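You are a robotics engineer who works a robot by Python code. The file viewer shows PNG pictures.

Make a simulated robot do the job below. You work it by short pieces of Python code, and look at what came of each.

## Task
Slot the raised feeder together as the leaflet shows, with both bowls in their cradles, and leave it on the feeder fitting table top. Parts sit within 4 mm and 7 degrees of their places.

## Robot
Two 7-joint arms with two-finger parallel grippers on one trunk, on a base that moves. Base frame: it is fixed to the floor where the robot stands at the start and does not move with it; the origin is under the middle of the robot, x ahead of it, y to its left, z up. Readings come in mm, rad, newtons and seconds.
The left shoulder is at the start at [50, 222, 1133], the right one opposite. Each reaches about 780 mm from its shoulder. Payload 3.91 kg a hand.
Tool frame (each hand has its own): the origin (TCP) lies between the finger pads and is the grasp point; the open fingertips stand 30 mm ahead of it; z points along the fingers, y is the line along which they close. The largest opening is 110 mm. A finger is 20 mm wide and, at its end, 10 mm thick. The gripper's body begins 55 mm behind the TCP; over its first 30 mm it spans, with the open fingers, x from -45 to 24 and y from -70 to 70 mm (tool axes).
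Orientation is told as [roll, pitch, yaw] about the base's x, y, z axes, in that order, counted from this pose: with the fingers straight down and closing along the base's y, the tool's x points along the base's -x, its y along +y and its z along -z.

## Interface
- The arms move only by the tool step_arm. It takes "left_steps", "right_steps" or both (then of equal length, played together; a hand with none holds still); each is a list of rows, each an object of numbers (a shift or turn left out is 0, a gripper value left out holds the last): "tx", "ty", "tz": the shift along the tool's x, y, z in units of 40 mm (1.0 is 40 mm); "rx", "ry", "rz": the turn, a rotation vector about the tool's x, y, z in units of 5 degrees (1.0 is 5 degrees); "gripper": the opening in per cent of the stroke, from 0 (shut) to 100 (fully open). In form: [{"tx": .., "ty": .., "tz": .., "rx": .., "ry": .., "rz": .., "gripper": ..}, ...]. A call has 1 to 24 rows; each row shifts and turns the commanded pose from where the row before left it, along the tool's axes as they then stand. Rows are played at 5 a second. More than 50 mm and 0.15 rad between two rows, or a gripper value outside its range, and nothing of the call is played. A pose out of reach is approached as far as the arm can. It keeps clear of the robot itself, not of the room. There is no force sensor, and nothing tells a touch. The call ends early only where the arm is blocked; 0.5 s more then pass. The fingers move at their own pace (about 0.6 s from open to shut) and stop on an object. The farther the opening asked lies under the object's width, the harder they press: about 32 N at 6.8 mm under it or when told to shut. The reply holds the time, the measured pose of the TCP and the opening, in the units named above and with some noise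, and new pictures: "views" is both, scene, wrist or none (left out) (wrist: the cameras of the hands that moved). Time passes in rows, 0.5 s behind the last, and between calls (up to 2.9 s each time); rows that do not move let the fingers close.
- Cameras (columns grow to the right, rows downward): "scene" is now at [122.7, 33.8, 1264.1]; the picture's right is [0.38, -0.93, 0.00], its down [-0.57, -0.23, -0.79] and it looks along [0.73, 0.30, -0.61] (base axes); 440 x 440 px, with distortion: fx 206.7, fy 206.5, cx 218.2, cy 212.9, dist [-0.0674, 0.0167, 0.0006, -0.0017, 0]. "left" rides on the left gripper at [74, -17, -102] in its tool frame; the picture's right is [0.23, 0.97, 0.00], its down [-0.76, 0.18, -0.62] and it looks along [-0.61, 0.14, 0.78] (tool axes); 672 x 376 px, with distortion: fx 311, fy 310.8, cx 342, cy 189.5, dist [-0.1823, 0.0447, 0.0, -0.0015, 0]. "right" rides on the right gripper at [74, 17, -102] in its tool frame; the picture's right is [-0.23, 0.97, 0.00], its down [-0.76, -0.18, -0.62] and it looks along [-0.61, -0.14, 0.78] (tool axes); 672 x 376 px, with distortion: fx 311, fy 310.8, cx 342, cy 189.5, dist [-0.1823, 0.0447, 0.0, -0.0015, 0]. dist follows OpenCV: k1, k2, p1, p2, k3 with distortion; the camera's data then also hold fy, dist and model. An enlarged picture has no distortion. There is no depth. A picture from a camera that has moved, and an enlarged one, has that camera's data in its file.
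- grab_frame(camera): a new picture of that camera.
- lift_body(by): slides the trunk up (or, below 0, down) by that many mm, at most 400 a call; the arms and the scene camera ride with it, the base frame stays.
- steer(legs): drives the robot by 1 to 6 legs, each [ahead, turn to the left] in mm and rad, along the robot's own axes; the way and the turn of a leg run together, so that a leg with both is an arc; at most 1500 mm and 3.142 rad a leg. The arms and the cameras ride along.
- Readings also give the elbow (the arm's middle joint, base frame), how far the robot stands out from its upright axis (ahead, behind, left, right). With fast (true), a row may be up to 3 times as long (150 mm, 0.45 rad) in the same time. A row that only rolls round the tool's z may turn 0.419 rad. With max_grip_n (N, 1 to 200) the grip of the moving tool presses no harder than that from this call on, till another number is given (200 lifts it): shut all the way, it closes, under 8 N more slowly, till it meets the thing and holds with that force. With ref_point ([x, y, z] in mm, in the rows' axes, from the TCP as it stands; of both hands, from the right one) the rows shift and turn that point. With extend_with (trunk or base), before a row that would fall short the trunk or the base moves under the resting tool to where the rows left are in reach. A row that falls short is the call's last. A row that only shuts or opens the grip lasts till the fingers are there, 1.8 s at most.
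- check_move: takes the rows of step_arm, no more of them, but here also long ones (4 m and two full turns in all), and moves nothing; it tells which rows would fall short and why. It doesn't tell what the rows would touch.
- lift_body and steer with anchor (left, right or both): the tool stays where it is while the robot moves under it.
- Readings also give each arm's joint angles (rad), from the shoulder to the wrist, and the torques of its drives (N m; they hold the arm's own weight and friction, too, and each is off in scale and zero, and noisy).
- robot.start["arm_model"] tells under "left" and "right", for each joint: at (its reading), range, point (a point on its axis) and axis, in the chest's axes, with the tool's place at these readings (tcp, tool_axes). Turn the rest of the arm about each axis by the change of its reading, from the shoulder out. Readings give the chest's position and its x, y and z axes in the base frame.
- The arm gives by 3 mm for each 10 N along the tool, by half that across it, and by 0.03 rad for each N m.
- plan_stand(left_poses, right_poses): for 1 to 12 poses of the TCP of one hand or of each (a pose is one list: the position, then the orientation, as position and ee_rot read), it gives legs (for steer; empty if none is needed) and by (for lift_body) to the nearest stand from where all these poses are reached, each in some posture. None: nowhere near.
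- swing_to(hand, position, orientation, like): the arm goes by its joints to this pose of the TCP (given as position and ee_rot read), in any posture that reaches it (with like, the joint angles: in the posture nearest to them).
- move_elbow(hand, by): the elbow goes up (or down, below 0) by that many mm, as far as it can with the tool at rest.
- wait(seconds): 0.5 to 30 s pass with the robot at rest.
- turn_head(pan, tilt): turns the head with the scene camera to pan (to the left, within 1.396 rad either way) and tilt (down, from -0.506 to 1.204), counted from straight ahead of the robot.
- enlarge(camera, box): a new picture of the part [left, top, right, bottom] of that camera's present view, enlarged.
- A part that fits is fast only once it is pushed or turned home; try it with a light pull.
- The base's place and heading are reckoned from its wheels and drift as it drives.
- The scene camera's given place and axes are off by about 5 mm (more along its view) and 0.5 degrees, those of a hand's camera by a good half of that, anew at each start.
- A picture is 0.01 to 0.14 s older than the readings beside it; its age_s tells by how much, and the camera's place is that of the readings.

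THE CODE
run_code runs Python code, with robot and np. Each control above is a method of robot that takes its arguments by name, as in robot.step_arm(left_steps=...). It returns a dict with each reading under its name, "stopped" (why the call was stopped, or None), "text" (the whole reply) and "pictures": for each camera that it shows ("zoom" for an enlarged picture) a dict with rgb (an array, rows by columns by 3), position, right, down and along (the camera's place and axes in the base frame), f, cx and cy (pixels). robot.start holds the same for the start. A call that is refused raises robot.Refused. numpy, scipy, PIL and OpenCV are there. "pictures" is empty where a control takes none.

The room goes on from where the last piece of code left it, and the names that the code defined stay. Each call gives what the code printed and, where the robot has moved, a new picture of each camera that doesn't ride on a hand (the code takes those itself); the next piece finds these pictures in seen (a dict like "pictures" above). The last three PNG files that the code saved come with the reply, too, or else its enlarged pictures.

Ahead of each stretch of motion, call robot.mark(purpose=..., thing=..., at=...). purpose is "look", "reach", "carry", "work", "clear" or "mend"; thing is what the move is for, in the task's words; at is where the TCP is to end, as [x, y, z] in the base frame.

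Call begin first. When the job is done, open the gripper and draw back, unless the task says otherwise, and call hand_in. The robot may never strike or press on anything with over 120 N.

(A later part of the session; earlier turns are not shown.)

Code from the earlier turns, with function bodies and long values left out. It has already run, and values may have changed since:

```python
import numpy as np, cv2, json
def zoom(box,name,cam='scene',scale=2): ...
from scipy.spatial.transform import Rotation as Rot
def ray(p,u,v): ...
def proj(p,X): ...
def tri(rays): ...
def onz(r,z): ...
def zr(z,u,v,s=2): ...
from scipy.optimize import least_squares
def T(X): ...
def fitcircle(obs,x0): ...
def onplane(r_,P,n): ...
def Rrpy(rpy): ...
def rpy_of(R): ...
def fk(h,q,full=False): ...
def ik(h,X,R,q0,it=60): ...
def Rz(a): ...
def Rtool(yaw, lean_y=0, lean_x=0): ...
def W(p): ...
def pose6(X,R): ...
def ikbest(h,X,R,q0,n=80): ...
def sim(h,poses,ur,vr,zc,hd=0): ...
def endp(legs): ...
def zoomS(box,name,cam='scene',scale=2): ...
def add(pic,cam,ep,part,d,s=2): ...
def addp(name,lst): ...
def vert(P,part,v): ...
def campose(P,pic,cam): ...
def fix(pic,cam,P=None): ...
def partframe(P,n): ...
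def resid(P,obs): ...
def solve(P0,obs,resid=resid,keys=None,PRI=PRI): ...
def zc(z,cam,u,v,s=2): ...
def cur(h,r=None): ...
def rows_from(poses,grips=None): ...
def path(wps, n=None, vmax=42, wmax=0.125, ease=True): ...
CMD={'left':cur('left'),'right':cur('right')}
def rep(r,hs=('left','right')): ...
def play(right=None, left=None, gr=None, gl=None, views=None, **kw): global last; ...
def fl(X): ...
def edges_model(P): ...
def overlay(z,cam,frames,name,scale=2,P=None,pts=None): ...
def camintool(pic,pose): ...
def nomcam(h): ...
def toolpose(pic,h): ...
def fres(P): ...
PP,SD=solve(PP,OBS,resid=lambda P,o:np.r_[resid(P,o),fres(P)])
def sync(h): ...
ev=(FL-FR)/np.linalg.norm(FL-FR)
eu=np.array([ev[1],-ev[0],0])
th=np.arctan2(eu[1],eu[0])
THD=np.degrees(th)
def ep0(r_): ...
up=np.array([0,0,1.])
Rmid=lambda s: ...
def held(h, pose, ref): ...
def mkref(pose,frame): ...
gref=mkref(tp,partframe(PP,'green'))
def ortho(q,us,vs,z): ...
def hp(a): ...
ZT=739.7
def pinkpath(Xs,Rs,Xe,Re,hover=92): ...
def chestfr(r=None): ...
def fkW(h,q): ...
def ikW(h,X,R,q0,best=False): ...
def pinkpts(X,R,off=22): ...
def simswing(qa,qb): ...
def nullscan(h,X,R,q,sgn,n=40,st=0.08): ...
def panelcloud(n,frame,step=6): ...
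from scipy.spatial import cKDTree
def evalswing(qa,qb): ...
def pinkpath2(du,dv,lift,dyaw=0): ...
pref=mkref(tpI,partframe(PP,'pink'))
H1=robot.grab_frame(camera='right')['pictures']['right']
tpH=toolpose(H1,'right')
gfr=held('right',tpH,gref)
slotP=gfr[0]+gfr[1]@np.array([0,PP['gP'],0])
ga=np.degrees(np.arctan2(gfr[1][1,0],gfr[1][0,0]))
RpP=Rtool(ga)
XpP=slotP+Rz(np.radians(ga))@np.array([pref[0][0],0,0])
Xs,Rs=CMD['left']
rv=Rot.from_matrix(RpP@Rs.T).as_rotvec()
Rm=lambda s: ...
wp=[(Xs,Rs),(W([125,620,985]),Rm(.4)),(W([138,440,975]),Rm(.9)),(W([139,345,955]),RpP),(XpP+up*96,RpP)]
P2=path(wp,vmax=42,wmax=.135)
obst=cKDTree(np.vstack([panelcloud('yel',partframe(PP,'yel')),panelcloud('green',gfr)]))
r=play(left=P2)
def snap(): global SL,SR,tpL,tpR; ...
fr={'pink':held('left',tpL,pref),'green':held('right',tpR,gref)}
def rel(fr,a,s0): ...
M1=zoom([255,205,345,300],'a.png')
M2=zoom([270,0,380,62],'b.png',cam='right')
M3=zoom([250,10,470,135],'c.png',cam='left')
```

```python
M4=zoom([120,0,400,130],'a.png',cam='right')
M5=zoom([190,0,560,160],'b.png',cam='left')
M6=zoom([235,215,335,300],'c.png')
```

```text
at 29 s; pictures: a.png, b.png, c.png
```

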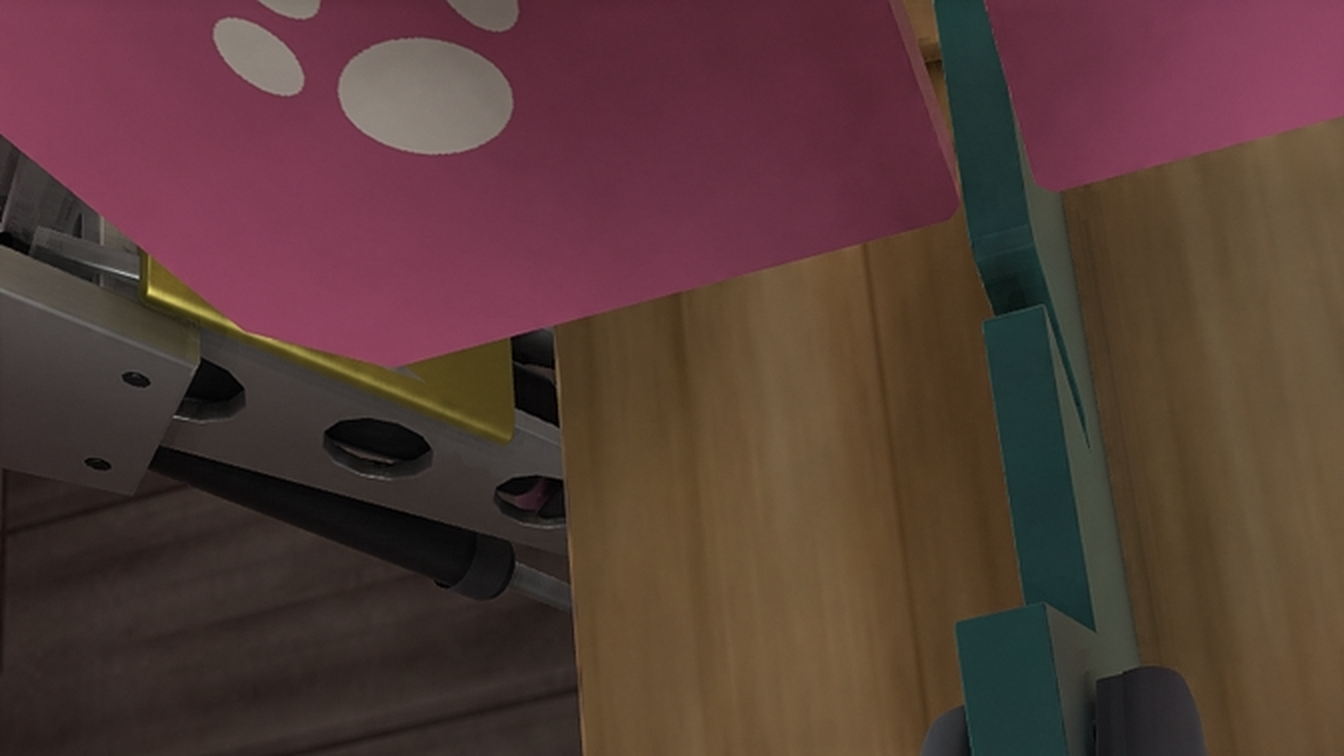

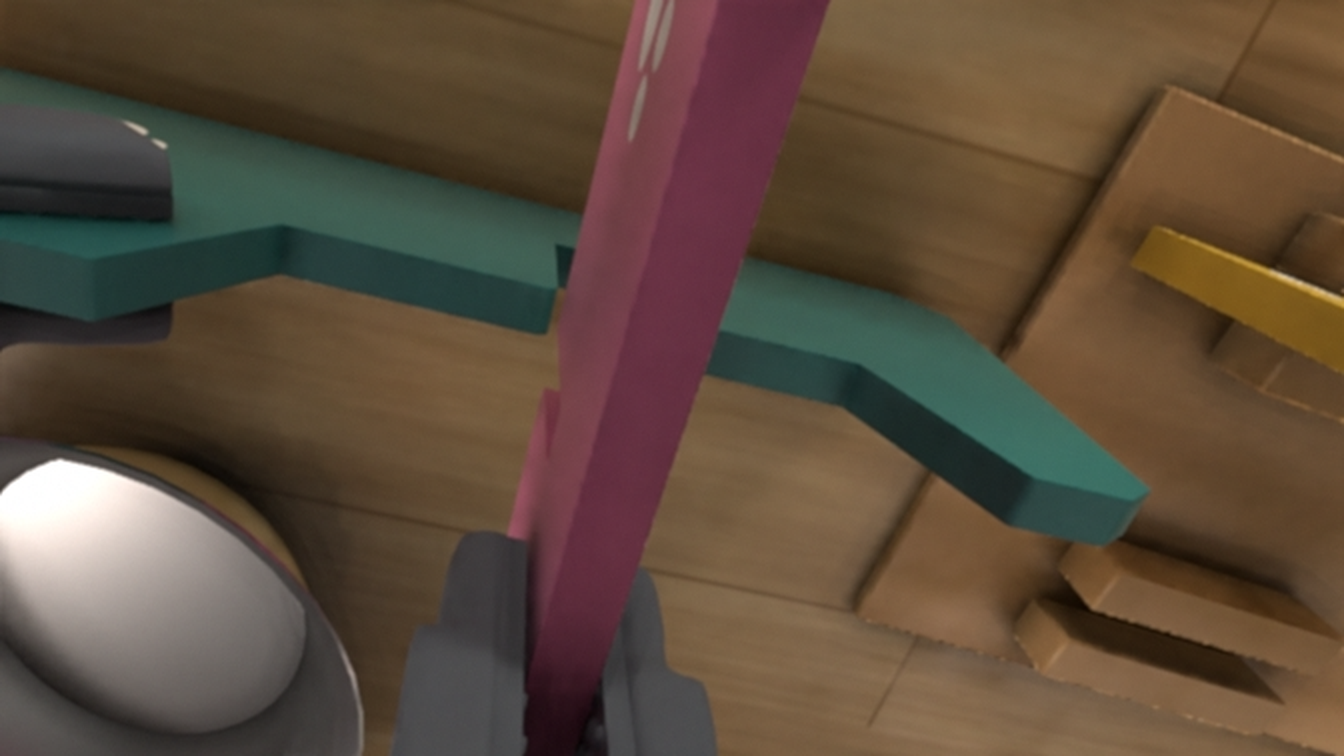

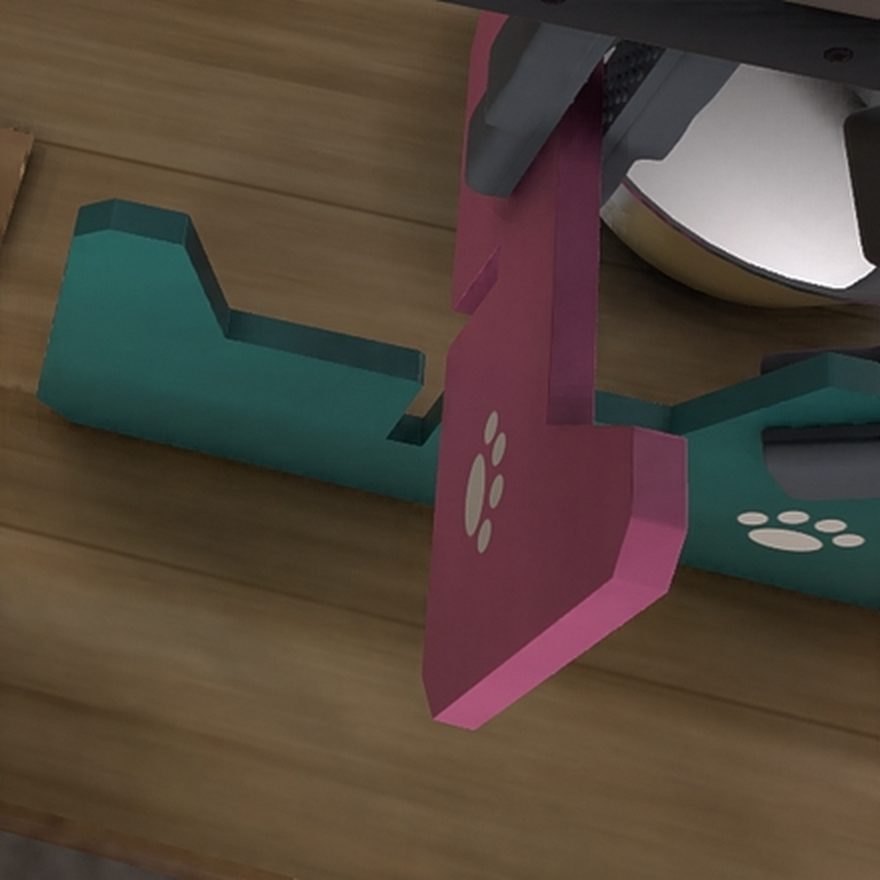

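```python
def vert2(part,v,X):
    if part!='green' and v[1:]=='mb': return (1 if v[0]=='L' else -1)*X['mw'],0
    if part!='green' and v[1:]=='mt': return (1 if v[0]=='L' else -1)*X['sw'],X['mh']
    if part!='green' and v[1:]=='sl': return (1 if v[0]=='L' else -1)*X['sw'],PP['hs']
    return vert(PP,part,v)
def relfit(items,frames,lines=(),free=None,campri=(1.0,0.2),verbose=True,pri=None):
    # items: (pic,cam,part,{vertex:[front,back]}); lines: (pic,cam,part,v1,v2,side,[uv..])
    parts=list(frames);cams=sorted({i[1] for i in items});pri=pri or {}
    def unpack(x):
        F={};k=0
        for n in parts:
            c,R=frames[n];F[n]=(c+x[k:k+3],Rot.from_rotvec(np.radians(x[k+3:k+6])).as_matrix()@R);k+=6
        C={}
        for c in cams: C[c]=x[k:k+6];k+=6
        return F,C,dict(sw=x[k],mw=x[k+1],mh=x[k+2])
    base={id(i[0]):fix(i[0],i[1]) for i in list(items)+list(lines)}
    def cam_(pic,d):
        q=dict(base[id(pic)]);Q=Rot.from_rotvec(np.radians(d[3:])).as_matrix()
        q.update(position=q['position']+d[:3],right=Q@q['right'],down=Q@q['down'],along=Q@q['along']);return q
    def f(x,lab=None):
        F,C,X=unpack(x);out=[]
        for pic,cam,part,d in items:
            q=cam_(pic,C[cam]);w=min(1,1100/pic['f'])
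            for v,vals in d.items():
                for side,uv in zip((-1,1),vals):
                    if uv is None: continue
                    s,h=vert2(part,v,X);e=proj(q,F[part][0]+F[part][1]@[side*PP['t']/2,s,h])[0]-((np.array(uv)+.5)/2-.5)
                    out+=list(e*w/0.7)
                    if lab is not None: lab.append((cam,part,v,side,e))
        for pic,cam,part,v1,v2,side,uvs in lines:
            q=cam_(pic,C[cam]);w=min(1,1100/pic['f'])
            a,b=[proj(q,F[part][0]+F[part][1]@[side*PP['t']/2,*vert2(part,v,X)])[0] for v in(v1,v2)];n=np.array([-(b-a)[1],(b-a)[0]]);n/=np.linalg.norm(n)
            for uv in uvs:
                e=(a-((np.array(uv)+.5)/2-.5))@n;out.append(e*w/0.7)
                if lab is not None: lab.append((cam,part,v1+v2,side,np.array([e,0])))
        k=0
        for n in parts:
            a,b=pri.get(n,(2,.7));out+=list(x[k:k+3]/a)+list(x[k+3:k+6]/b);k+=6
        for c in cams: out+=list(x[k:k+3]/campri[0])+list(x[k+3:k+6]/campri[1]);k+=6
        out+=[(x[k]-4.55)/.3,(x[k+1]-6.6)/.7,(x[k+2]-2.2)/.7]
        return np.array(out)
    x0=np.r_[np.zeros(6*len(parts)+6*len(cams)),4.55,6.6,2.2]
    s=least_squares(f,x0,loss='soft_l1',f_scale=2);F,C,X=unpack(s.x);lab=[];f(s.x,lab)
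    if verbose:
        print('parts',{n:s.x[6*i:6*i+6] for i,n in enumerate(parts)},'cams',C,{k:round(float(v),2) for k,v in X.items()},'rms',np.std([l[4] for l in lab]).round(2))
        for l in lab:
            if np.hypot(*l[4])>2.5:print('  ',l)
    return F
items=[(M1,'scene','pink',{'Lcr':[(466,468),(415,467)],'Lti':[(562,484),(505,470)],'Lto':[(563,578),(505,566)],'Lch':[(543,644),(485,629)],'Lbu':[(338,791),(295,778)],'Lbo':[None,(283,733)],'Lpaw':[None,(339,542)],'Rsl':[None,(364,282)],'Lsl':[None,(363,313)],'Rmb':[None,(314,344)],'Lmb':[None,(311,385)]}),
(M1,'scene','green',{'Lcr':[(75,376),(81,346)],'PcL':[(277,422),(279,389)],'PbL':[(247,482)],'PbR':[(281,490)],'HLb':[None,(547,448)],'HLt':[(715,427),(713,393)],'paw':[(666,590)]}),
(M6,'scene','green',{'Lch':[(73,238),(78,207)],'Lto':[(109,230),(113,199)],'Lti':[(184,246),(189,214)],'Lbu':[(38,397)],'Lbo':[(70,421)]}),
(M2,'right','pink',{'Lmb':[(533,260)],'Lmt':[(557,217)],'Rmt':[(745,172)],'Rmb':[(792,191)]}),
(M2,'right','green',{'PcL':[(583,308),(728,271)],'PcR':[(612,509),(766,467)]}),
(M4,'right','pink',{'Lbo':[(388,367)],'Lbu':[(243,327)],'Lpaw':[(426,96)]}),
(M4,'right','green',{'HLt':[(956,623),(1045,603)],'HLb':[None,(1096,632)]}),
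(M3,'left','green',{'HLb':[(142,186),(135,270)],'PcR':[(582,291),(569,371)],'PbR':[(598,218)],'Lcr':[(1107,418),(1078,490)]}),
(M3,'left','pink',{'Rmt':[(580,461)]}),
(M5,'left','green',{'HLt':[(97,259),(90,322)],'Lti':[(1032,478),(1008,524)],'Lto':[(1120,500),(1103,546)]})]
lines=[(M3,'left','pink','Lcr','Rcr',-1,[(816,0),(609,756)]),(M3,'left','pink','Lcr','Rcr',1,[(992,0),(737,756)]),(M3,'left','pink','Lbo','Rbo',-1,[(686,0),(610,318),(519,709)])]
np.set_printoptions(precision=2)
F=relfit(items,fr,lines,pri={'green':(.7,.3)});print(rel(F,'pink',PP['gP']))
print('green',T(F['green'][0]),np.degrees(Rot.from_matrix(Rz(th).T@F['green'][1]).as_rotvec()))
```

```text
parts {'pink': array([1.18, 2.2 , 0.76, 0.1 , 0.07, 0.02]), 'green': array([-0.13, -0.48,  0.31, -0.29,  0.2 ,  0.27])} cams {'left': array([-0.34,  0.66,  0.62,  0.11, -0.13, -0.08]), 'right': array([-0.91,  0.69, -0.34, -0.05, -0.05, -0.09]), 'scene': array([ 1.4 , -0.9 , -1.24,  0.1 ,  0.  ,  0.09])} {'sw': 4.84, 'mw': 6.83, 'mh': 2.09} rms 1.15
   ('scene', 'pink', 'Lcr', -1, array([-1.44,  4.36]))
   ('scene', 'pink', 'Rsl', 1, array([ 0.78, -2.71]))
   ('scene', 'pink', 'Lmb', 1, array([-0.38,  5.5 ]))
   ('right', 'green', 'PcR', 1, array([-3.47,  2.02]))
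   ('left', 'green', 'HLt', -1, array([-3.45,  0.84]))
   ('left', 'green', 'Lto', -1, array([5.64, 0.03]))
(array([ 2.93, -0.37, 96.17]), array([ 0.15,  0.11, -0.49]))
green [113.88 218.61 741.2 ] [-0.23 -0.18  0.04]
at 29 s; pictures: none, as the robot has not moved
```

```python
def retarget(h,F,part,s0,height,extra=(0,0)):
    # move the commanded pose so that the part comes to the slot axis at this height
    gc,gRm=F['green'];ga=np.arctan2(gRm[1,0],gRm[0,0])
    tc=gc+gRm@np.array([extra[0],s0+extra[1],height]);tR=gRm@Rz(np.pi/2)
    c,R=F[part];Q=tR@R.T;X,Rt=CMD[h]
    return tc+Q@(X-c),Q@Rt
pref=mkref(tpL,F['pink']);gref=mkref(tpR,F['green'])
Xn,Rn=retarget('left',F,'pink',PP['gP'],83.5);X,R=CMD['left'];print(Xn-X)
r=play(left=[(X,R),(Xn+up*5,Rn),(Xn,Rn)])
snap();fr={'pink':held('left',tpL,pref),'green':held('right',tpR,gref)};print(rel(fr,'pink',PP['gP']))
N1=zoom([255,215,335,305],'a.png')
N2=zoom([270,0,380,62],'b.png',cam='right')
N3=zoom([250,10,470,135],'c.png',cam='left')
```

```text
[ -3.11   0.13 -12.64]
["left joints allow a turn about the tool's z of: [4.538, -1.396]"]
left pos [609.7 209.5 897.2] T [136.39 322.66 897.2 ] err [ 0.17  0.43 -0.36] rot err [ 0.04  0.   -0.25] w 8.3 elbowT [ 143.83  610.18 1074.3 ]
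   q [1.365, -0.03, -1.536, 1.642, 1.367, -1.625, 1.663] tq [10.89, -2.05, 6.61, 0.59, -0.03, 0.12, -0.19]
t 30.0 stopped None chest [263.7, 240.3, 1134.9]
(array([-0.41,  0.59, 81.33]), array([ 0.06,  0.02, -0.02]))
at 30 s; pictures: scene, a.png, b.png, c.png
```

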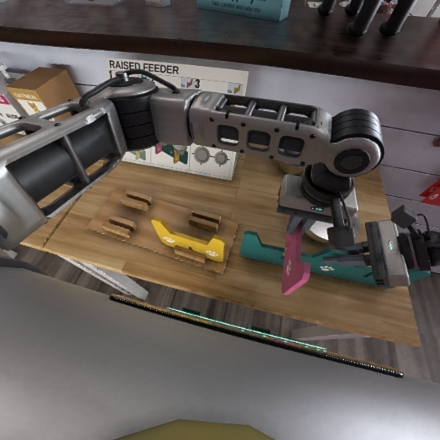

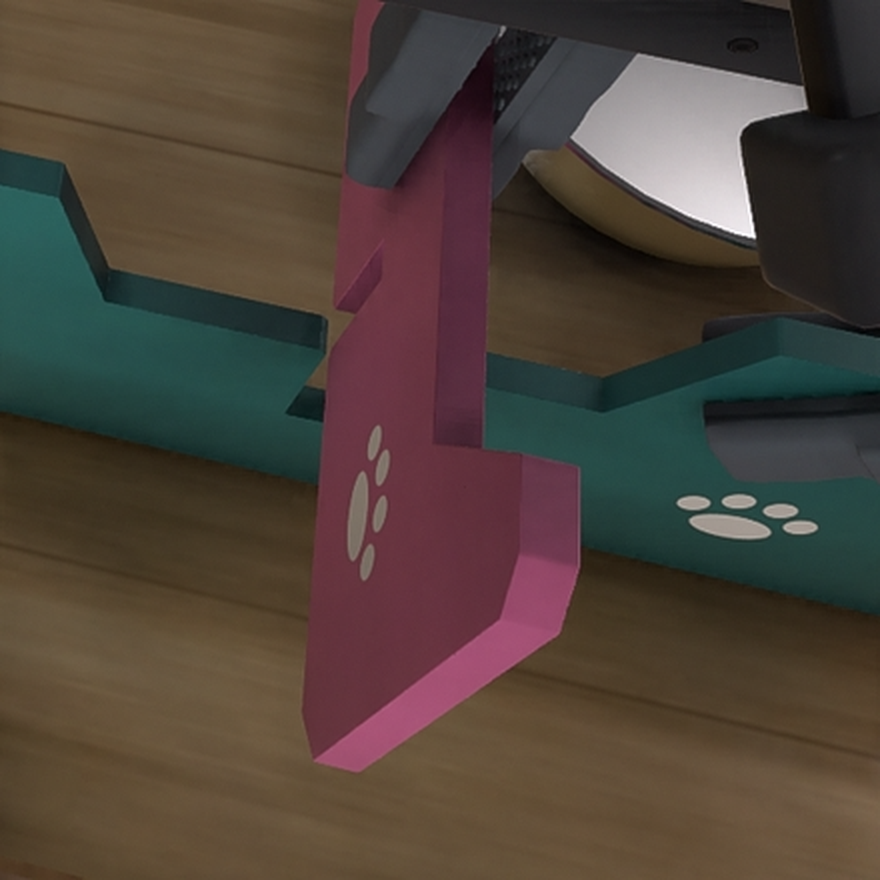

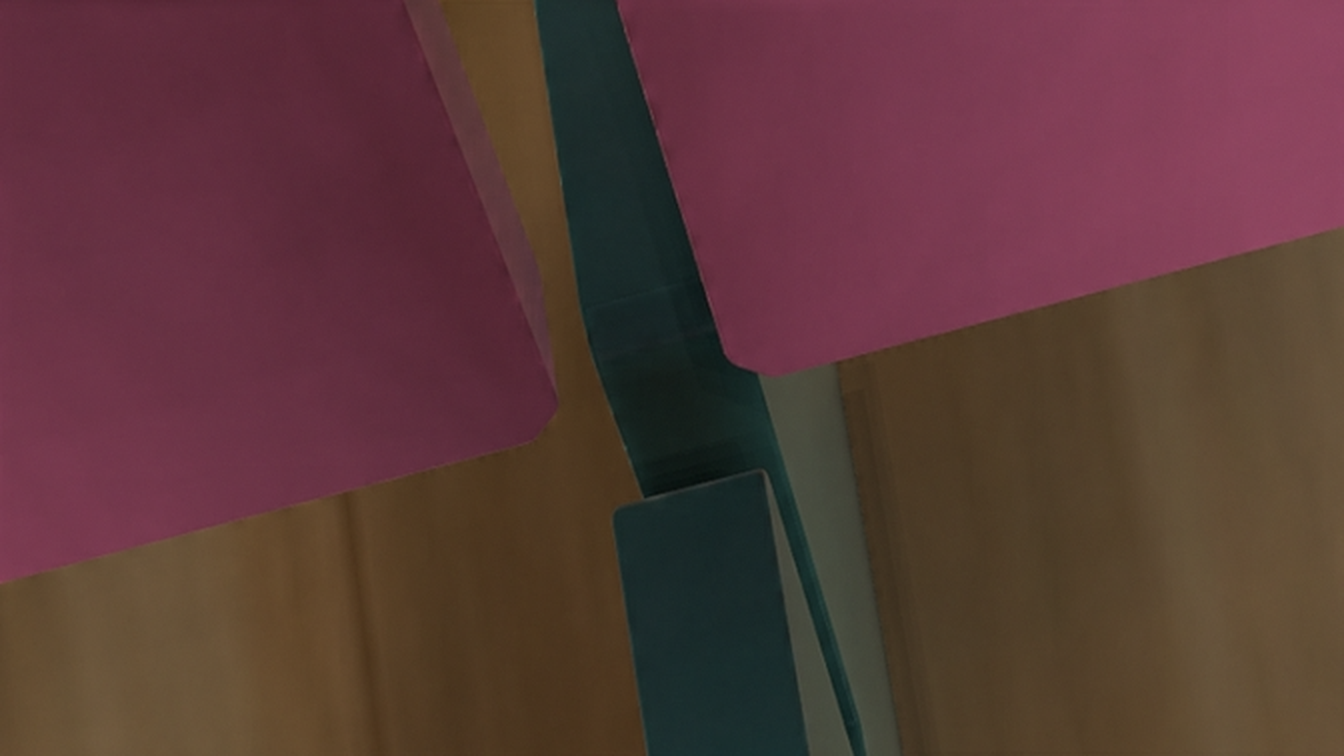

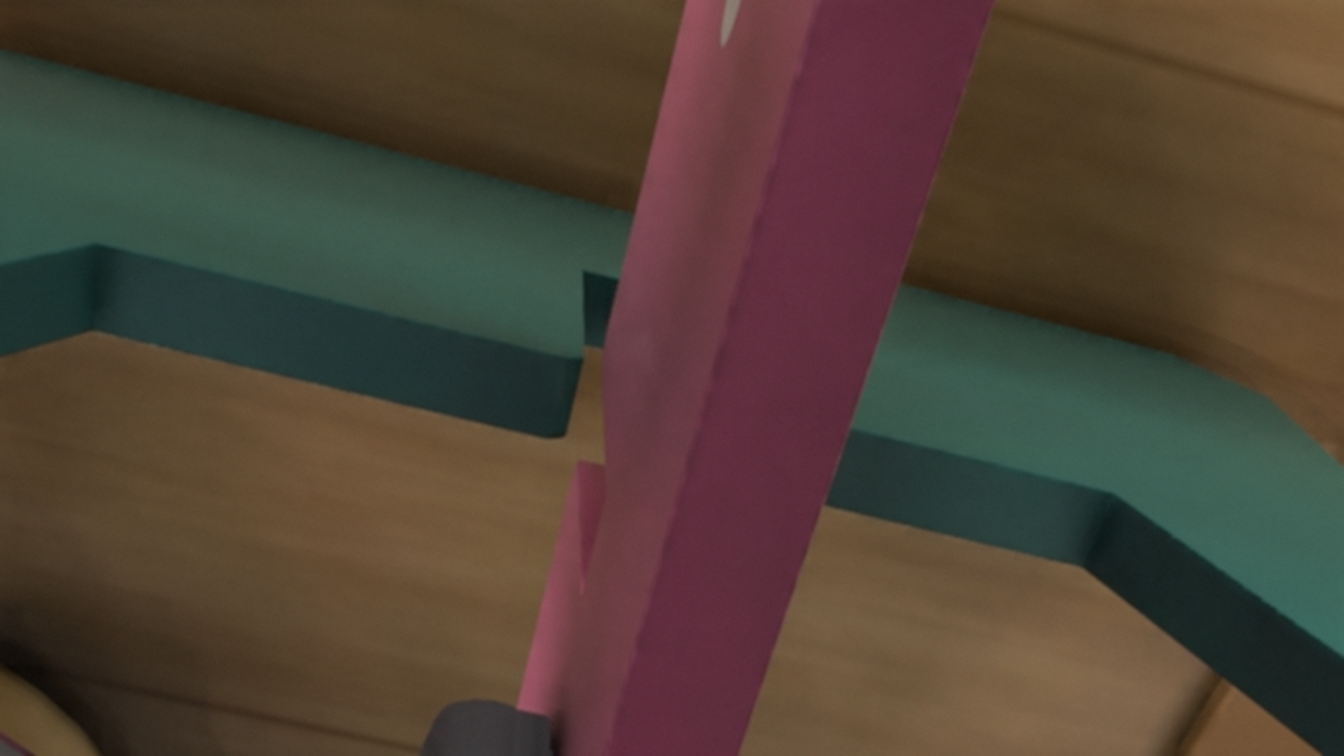

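```python
items=[(N1,'scene','pink',{'Lcr':[None,(434,442)],'Lti':[(580,466),(522,453)],'Lto':[(579,567),(519,552)],'Lch':[(560,634),(501,618)],'Lbu':[(359,772),(314,760)],'Lbo':[None,(302,713)],'Lpaw':[None,(357,516)],'Rmb':[None,(335,305)]}),
(N1,'scene','green',{'Lcr':[(104,300),(110,270)],'PcL':[(318,347),(321,315)],'PbL':[(286,413)],'HLb':[(604,412),(604,378)],'HLt':[(781,353),(779,318)],'paw':[(729,527)]}),
(N2,'right','pink',{'Lmb':[(536,440)],'Lmt':[(558,404)],'Rmt':[(727,357)],'Rmb':[(771,378)]}),
(N2,'right','green',{'PcL':[(583,308)],'PcR':[(612,509),(766,467)]}),
(N3,'left','green',{'HLb':[(99,244),(94,331)],'PcR':[(563,356),(551,437)],'PbR':[(583,271)],'Lcr':[(1113,493),(1083,566)]}),
(N3,'left','pink',{'Rmt':[(580,461)]})]
lines=[(N3,'left','pink','Lcr','Rcr',-1,[(816,0),(609,756)]),(N3,'left','pink','Lcr','Rcr',1,[(992,0),(737,756)]),(N3,'left','pink','Lbo','Rbo',-1,[(686,0),(610,318),(519,709)])]
F=relfit(items,fr,lines,pri={'green':(.7,.15),'pink':(1.5,.2)});print(rel(F,'pink',PP['gP']))
```

```text
parts {'pink': array([-0.33,  0.14,  1.14,  0.02, -0.05,  0.05]), 'green': array([-0.13, -0.18,  0.18, -0.11,  0.03, -0.07])} cams {'left': array([-0.04,  1.  ,  1.21,  0.09, -0.01, -0.09]), 'right': array([-0.38,  0.44, -0.35, -0.02,  0.09, -0.08]), 'scene': array([ 0.91, -1.21, -2.38,  0.07, -0.1 ,  0.22])} {'sw': 4.84, 'mw': 6.77, 'mh': 2.28} rms 0.85
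   ('right', 'green', 'PcR', 1, array([-4.3 ,  1.61]))
   ('left', 'green', 'PcR', -1, array([2.41, 1.78]))
(array([-0.74,  0.79, 82.47]), array([ 0.17, -0.08,  0.1 ]))
at 30 s; pictures: none, as the robot has not moved
```

```python
X,R=CMD['left'];X1=X+eu*0.6-ev*0.6
robot.mark(purpose='work',thing='pink cross panel into the left slot of the green panel',at=fl(X1-up*82.5))
r=play(left=[(X,R)]+[(X1-up*z,R) for z in(2,6,12,22,34,44,54,64,70)]);rep(r,['right'])
pref=mkref(tpL,F['pink']);gref=mkref(tpR,F['green'])
snap();fr={'pink':held('left',tpL,pref),'green':held('right',tpR,gref)};print(rel(fr,'pink',PP['gP']))
O1=zoom([240,215,340,315],'a.png');overlay(O1,'scene',fr,'a.png')
overlay(SR,'right',fr,'r.png');overlay(SL,'left',fr,'l.png')
```

```text
["left joints allow a turn about the tool's z of: [4.538, -1.745]"]
left pos [610.4 208.5 828. ] T [136.9  321.55 828.  ] err [ 0.17 -0.09  0.44] rot err [ 0.01  0.11 -0.31] w 8.3 elbowT [ 132.25  607.59 1044.8 ]
   q [1.269, -0.038, -1.651, 1.569, 1.269, -1.504, 1.628] tq [10.91, -1.69, 6.46, 1.35, -0.14, 0.14, -0.11]
t 32.1 stopped None chest [264.1, 239.9, 1132.6]
right pos [605.8 106.4 849.7] T [113.41 222.08 849.7 ] err [0.02 2.12 2.02] rot err [-0.15 -0.33 -0.18] w 8.6 elbowT [ -89.52  -94.43 1090.  ]
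   q [0.887, 1.389, -1.424, 2.096, -1.019, 0.737, -1.377] tq [5.18, 2.59, 4.98, 3.15, 1.3, -0.01, -0.12]
t 32.1 stopped None chest [264.1, 239.9, 1132.6]
(array([ 0.4 ,  0.93, 13.42]), array([0.4 , 0.09, 0.12]))
at 32 s; pictures: scene, a.png, r.png, l.png
```

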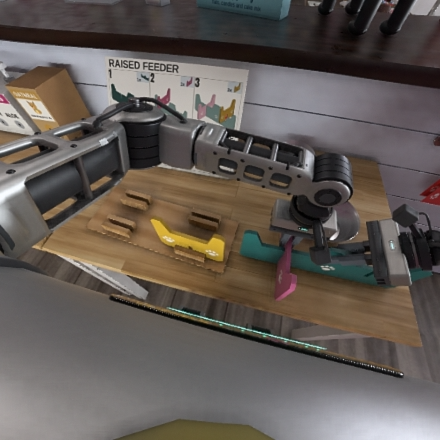

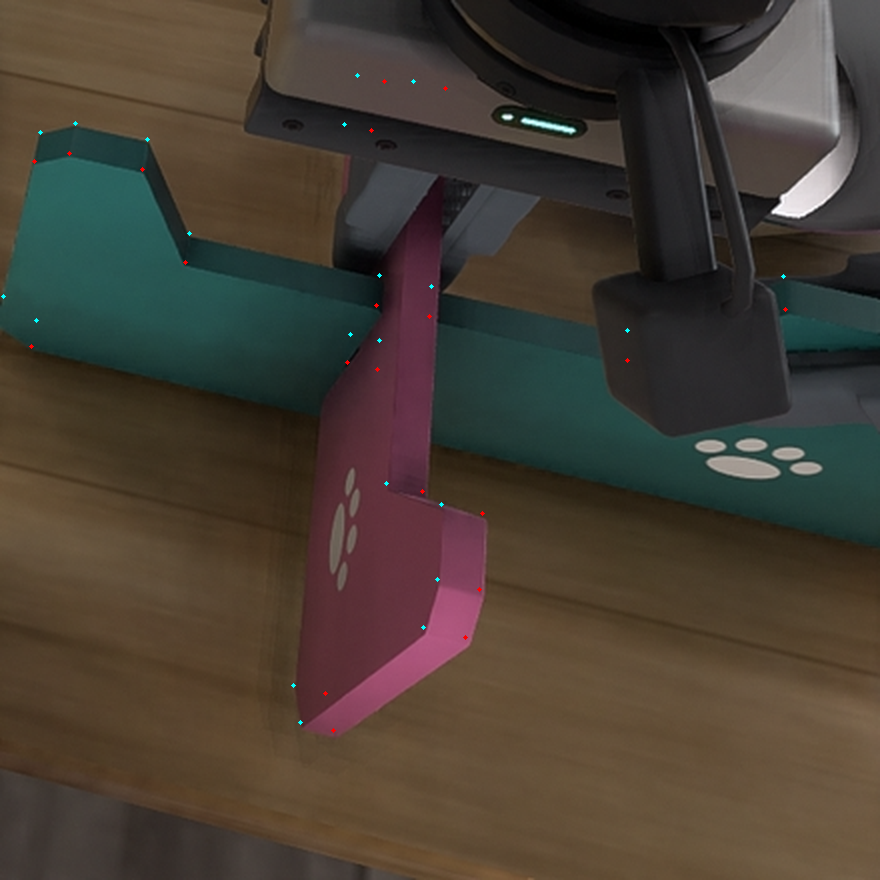

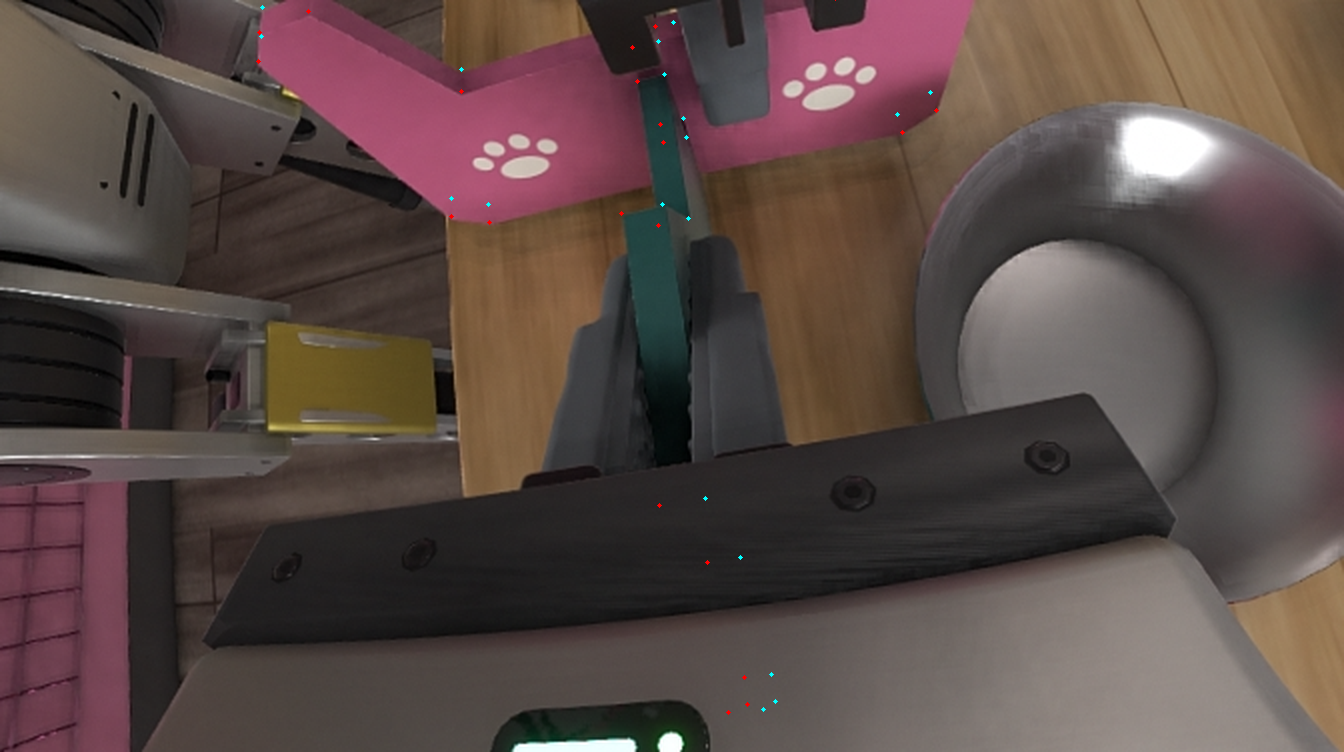

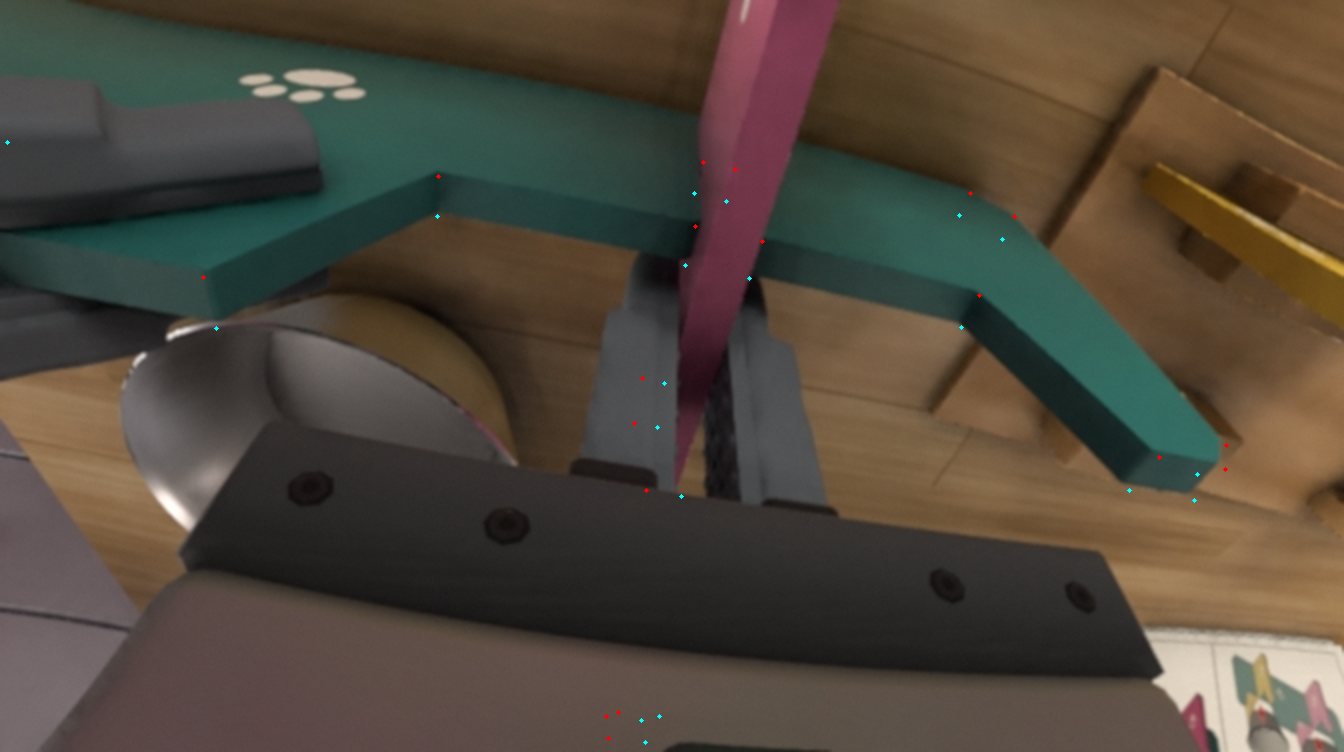

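```python
X,R=CMD['left']
r=play(left=[(X,R)]+[(X-up*z,R) for z in(6,11,14,16.5)]);rep(r,['right'])
snap();fr={'pink':held('left',tpL,pref),'green':held('right',tpR,gref)};print(rel(fr,'pink',PP['gP']),fr['pink'][0],fr['green'][0])
O1=zoom([240,215,340,315],'a.png')
O2=zoom([270,0,400,110],'b.png',cam='right')
O3=zoom([250,60,450,190],'c.png',cam='left')
```

```text
["left joints allow a turn about the tool's z of: [4.538, -1.745]"]
left pos [609.9 207.6 814.4] T [136.24 320.76 814.4 ] err [-0.33 -0.99  3.34] rot err [0.17 0.2  0.1 ] w 8.3 elbowT [ 133.32  608.4  1035.6 ]
   q [1.244, -0.04, -1.667, 1.548, 1.248, -1.485, 1.625] tq [7.79, -2.27, 3.8, 0.11, -0.45, 0.57, -0.09]
t 33.0 stopped None chest [263.7, 239.9, 1132.7]
right pos [604.6 105.4 848.7] T [112.04 221.32 848.7 ] err [-1.18  1.12  1.02] rot err [-0.04 -0.31 -0.18] w 8.6 elbowT [ -89.52  -94.43 1090.  ]
   q [0.883, 1.389, -1.424, 2.093, -1.014, 0.737, -1.384] tq [5.07, 2.02, 5.66, 3.86, 1.72, -0.09, -0.17]
t 33.0 stopped None chest [263.7, 239.9, 1132.7]
(array([1.51, 0.93, 2.55]), array([0.28, 0.22, 0.62])) [588.22 204.37 741.84] [605.76 102.36 739.88]
at 33 s; pictures: scene, a.png, b.png, c.png
```

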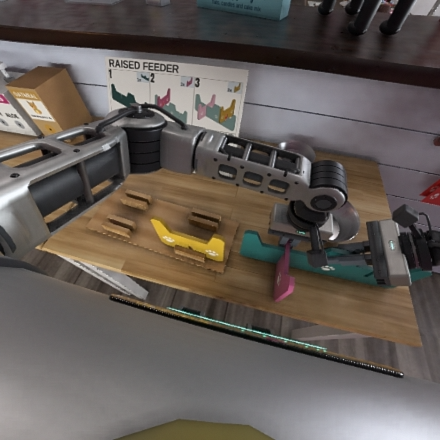

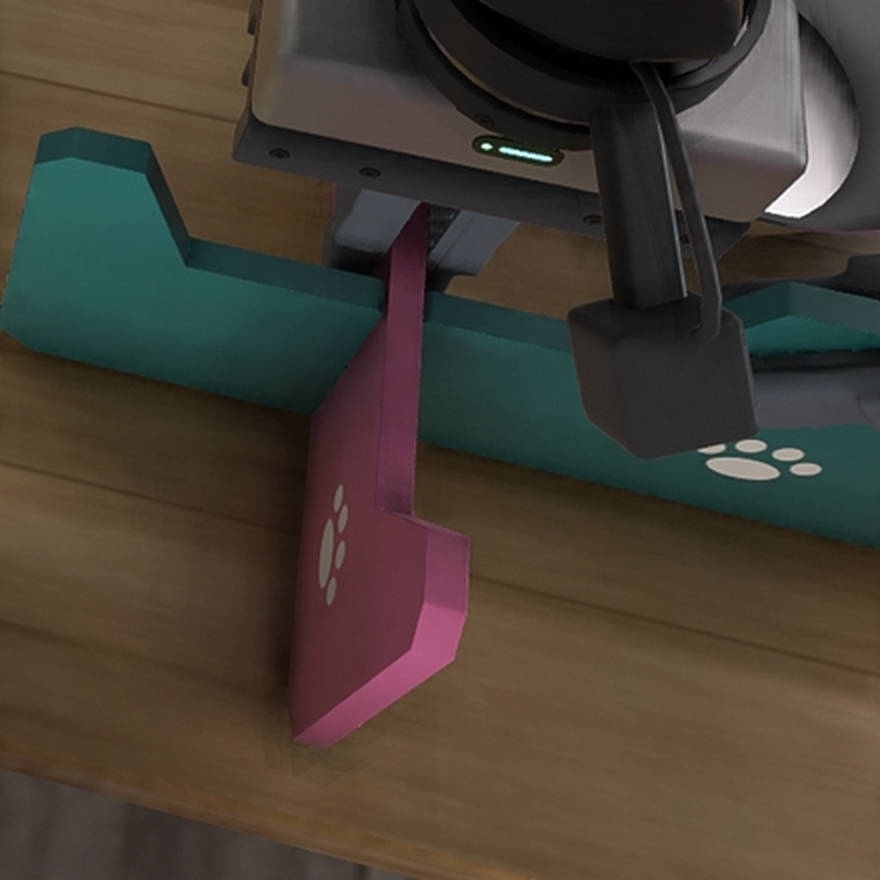

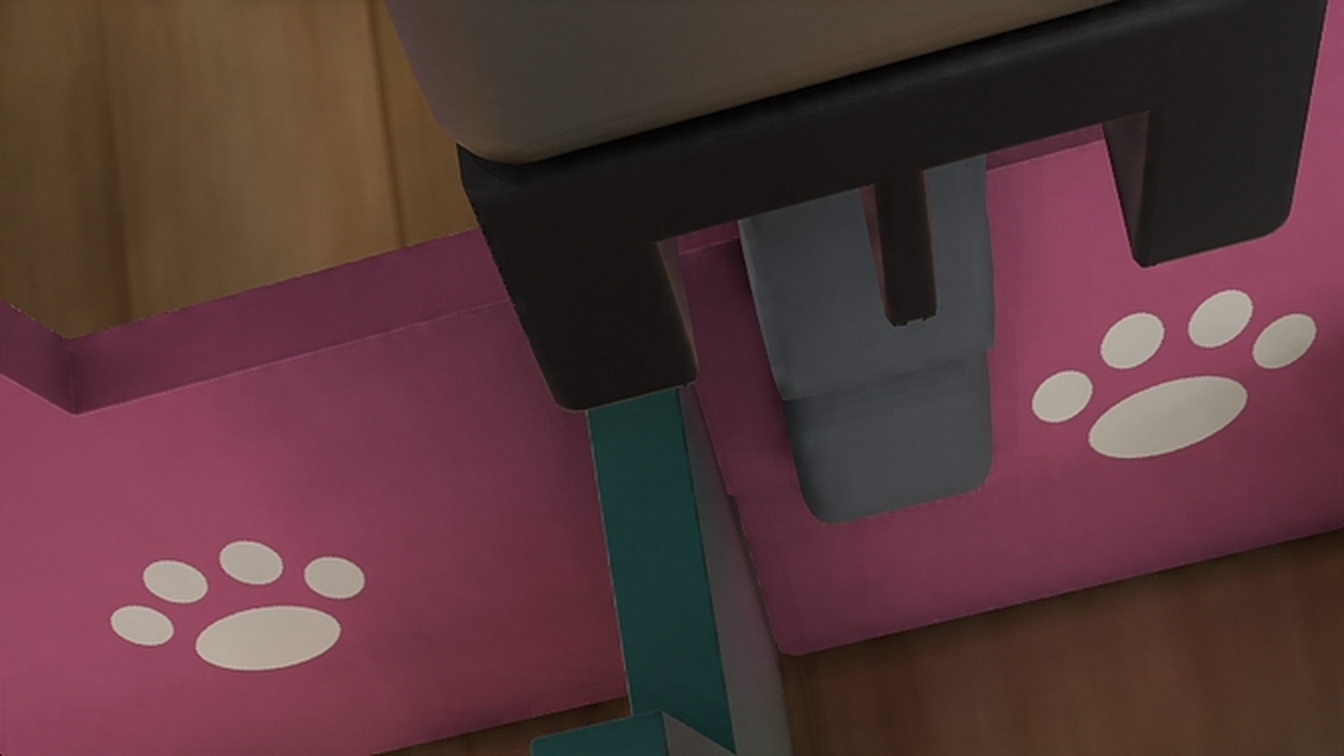

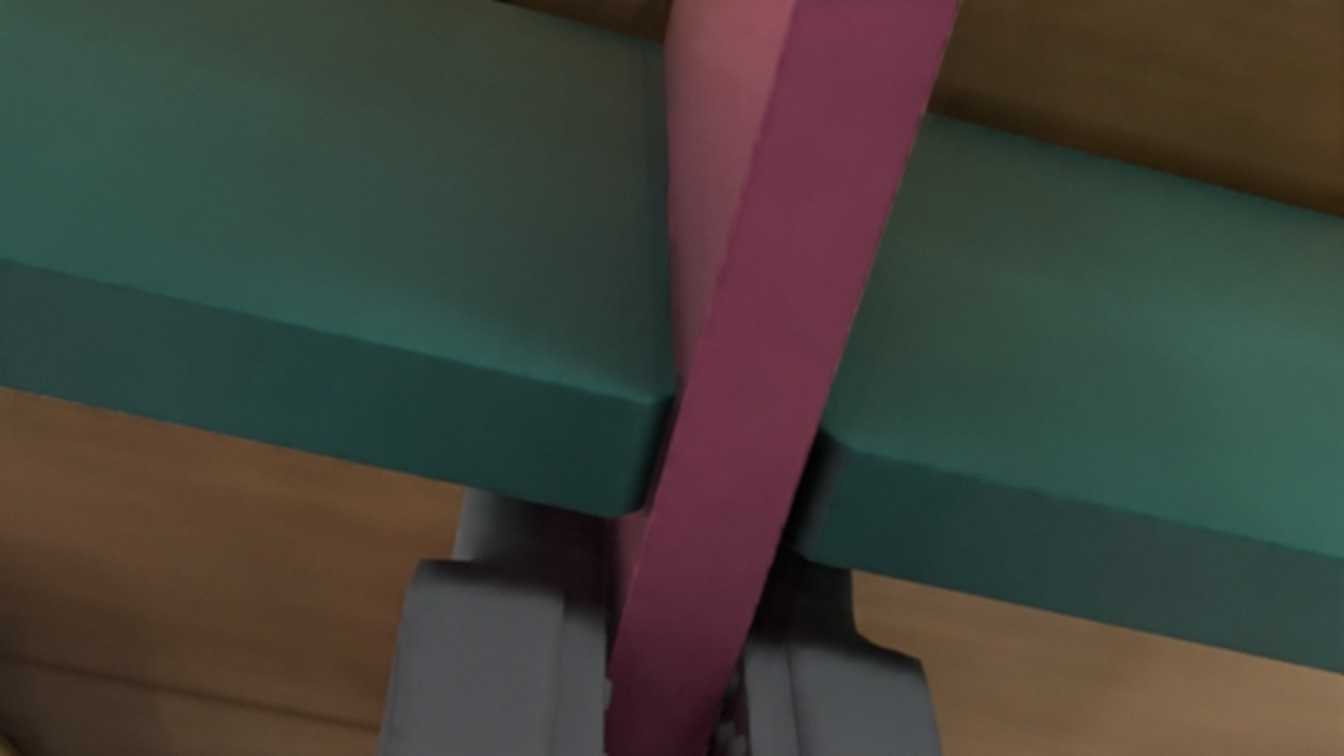

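```python
items=[(O1,'scene','pink',{'Lcr':[(412,515),(378,508)],'Lti':[(470,537),(428,527)],'Lto':[(467,612),(424,600)],'Lch':[(455,659),(412,647)],'Lbu':[(328,747),(294,740)],'Lpaw':[None,(326,555)]}),
(O1,'scene','green',{'Lcr':[(188,266),(193,237)],'Lch':[(35,164),(40,136)],'Lto':[(72,156),(77,126)],'Lti':[(145,171),(150,141)],'HLt':[(787,312),(787,281)],'paw':[(743,469)],'Lbo':[(31,351)]}),
(O2,'right','pink',{'Lcr':[(76,414),(68,338)],'Lpaw':[(268,638)],'Rpaw':[(1167,417)],'Rmb':[(791,655)]}),
(O2,'right','green',{'HLt':[(530,739),(662,711)],'HLb':[None,(736,752)]}),
(O3,'left','green',{'PcR':[(646,403),(611,518)],'PcL':[(853,451),(812,564)]})]
lines=[(O3,'left','pink','Lcr','Rcr',-1,[(796,0),(610,667)]),(O3,'left','pink','Lcr','Rcr',1,[(962,0),(741,655)]),(O3,'left','green','Lbo','Rbo',-1,[(500,2),(660,43),(935,113),(1344,214)]),(O3,'left','green','PcR','HLb',-1,[(0,259)]),(O3,'left','green','PcR','HLb',1,[(0,388)]),(O3,'left','green','PcL','Lcr',-1,[(1344,558)]),(O3,'left','green','PcL','Lcr',1,[(1344,670)])]
F=relfit(items,fr,lines,pri={'green':(.7,.3),'pink':(2,.7)});print(rel(F,'pink',PP['gP']))
```

```text
parts {'pink': array([-1.37, -0.94, -1.59,  0.06,  0.19, -0.1 ]), 'green': array([ 0.23, -0.07,  1.15,  0.05,  0.05,  0.01])} cams {'left': array([ 0.76,  0.89, -2.04, -0.07,  0.34, -0.12]), 'right': array([-0.47,  0.43,  0.71, -0.01,  0.1 , -0.16]), 'scene': array([-0.41, -0.95, -0.73,  0.12, -0.07,  0.12])} {'sw': 4.55, 'mw': 6.25, 'mh': 2.2} rms 0.63
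(array([-0.21,  0.39, -0.29]), array([0.31, 0.36, 0.51]))
at 33 s; pictures: none, as the robot has not moved
```

```python
gfrA=F['green']
X,R=CMD['left'];Xq=W([115,750,985]);Rq=Rtool(THD-35)
rv=Rot.from_matrix(Rq@R.T).as_rotvec();Rm=lambda s:Rot.from_rotvec(rv*s).as_matrix()@R
PL=[(X,R),(X+up*3,R),(X+up*3,R),(X+up*22,R),(X+up*60,R)]+path([(X+up*60,R),(X+up*118+ev*25,R),(W([135,480,965]),Rm(.4)),(Xq,Rq)],vmax=46,ease=False)[1:]
PL.append(PL[-1]);PL[-2]=((PL[-3][0]*0.3+PL[-1][0]*0.7),PL[-1][1])
n=len(PL);gl=[None,30,30]+[None]*(n-3)
Xr,Rr=CMD['right']
tail=[(Xr,Rr),(Xr,Rr),(Xr+up*14,Rr),(Xr+up*40,Rr),(Xr+up*62,Rr)]
PR=[(Xr,Rr)]*(n-len(tail))+tail;gr=[None]*(n-len(tail))+[30,30,None,None,None]
print(n,robot.check_move(left_steps=rows_from(PL),right_steps=rows_from(PR))['text'])
robot.mark(purpose='clear',thing='pink and green panels of the raised feeder',at=fl(Xq))
r=play(left=PL,right=PR,gl=gl,gr=gr)
snap()
Q1=zoom([140,195,250,295],'a.png');overlay(Q1,'scene',{'yel':partframe(PP,'yel')},'a.png')
Q2=zoom([235,205,365,325],'b.png');overlay(Q2,'scene',F,'b.png')
```

```text
17 every row is in reach
["left joints allow a turn about the tool's z of: [3.142, -2.793]", "right joints allow a turn about the tool's z of: [4.189, -1.745]"]
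right pos [606.6 106.4 911.1] T [114.2  221.93 911.1 ] err [0.82 2.12 1.42] rot err [-0.34 -0.25  0.12] w 32.9 elbowT [-101.8   -98.01 1110.2 ]
   q [0.979, 1.464, -1.33, 2.192, -0.993, 0.845, -1.237] tq [4.34, 2.4, 4.66, 1.17, 0.91, -0.15, -0.15]
left pos [508.2 626.3 985.2] T [114.09 751.06 985.2 ] err [-1.09  0.87  0.2 ] rot err [-0.29 -0.37  0.17] w 32.6 elbowT [-105.42  935.24 1132.9 ]
   q [1.368, 1.494, -1.194, 2.258, 1.67, -1.709, 0.159] tq [5.3, 0.82, 5.52, -0.77, -0.11, -0.06, -0.08]
t 36.6 stopped None chest [263.9, 238.8, 1133.2]
at 37 s; pictures: scene, a.png, b.png
```

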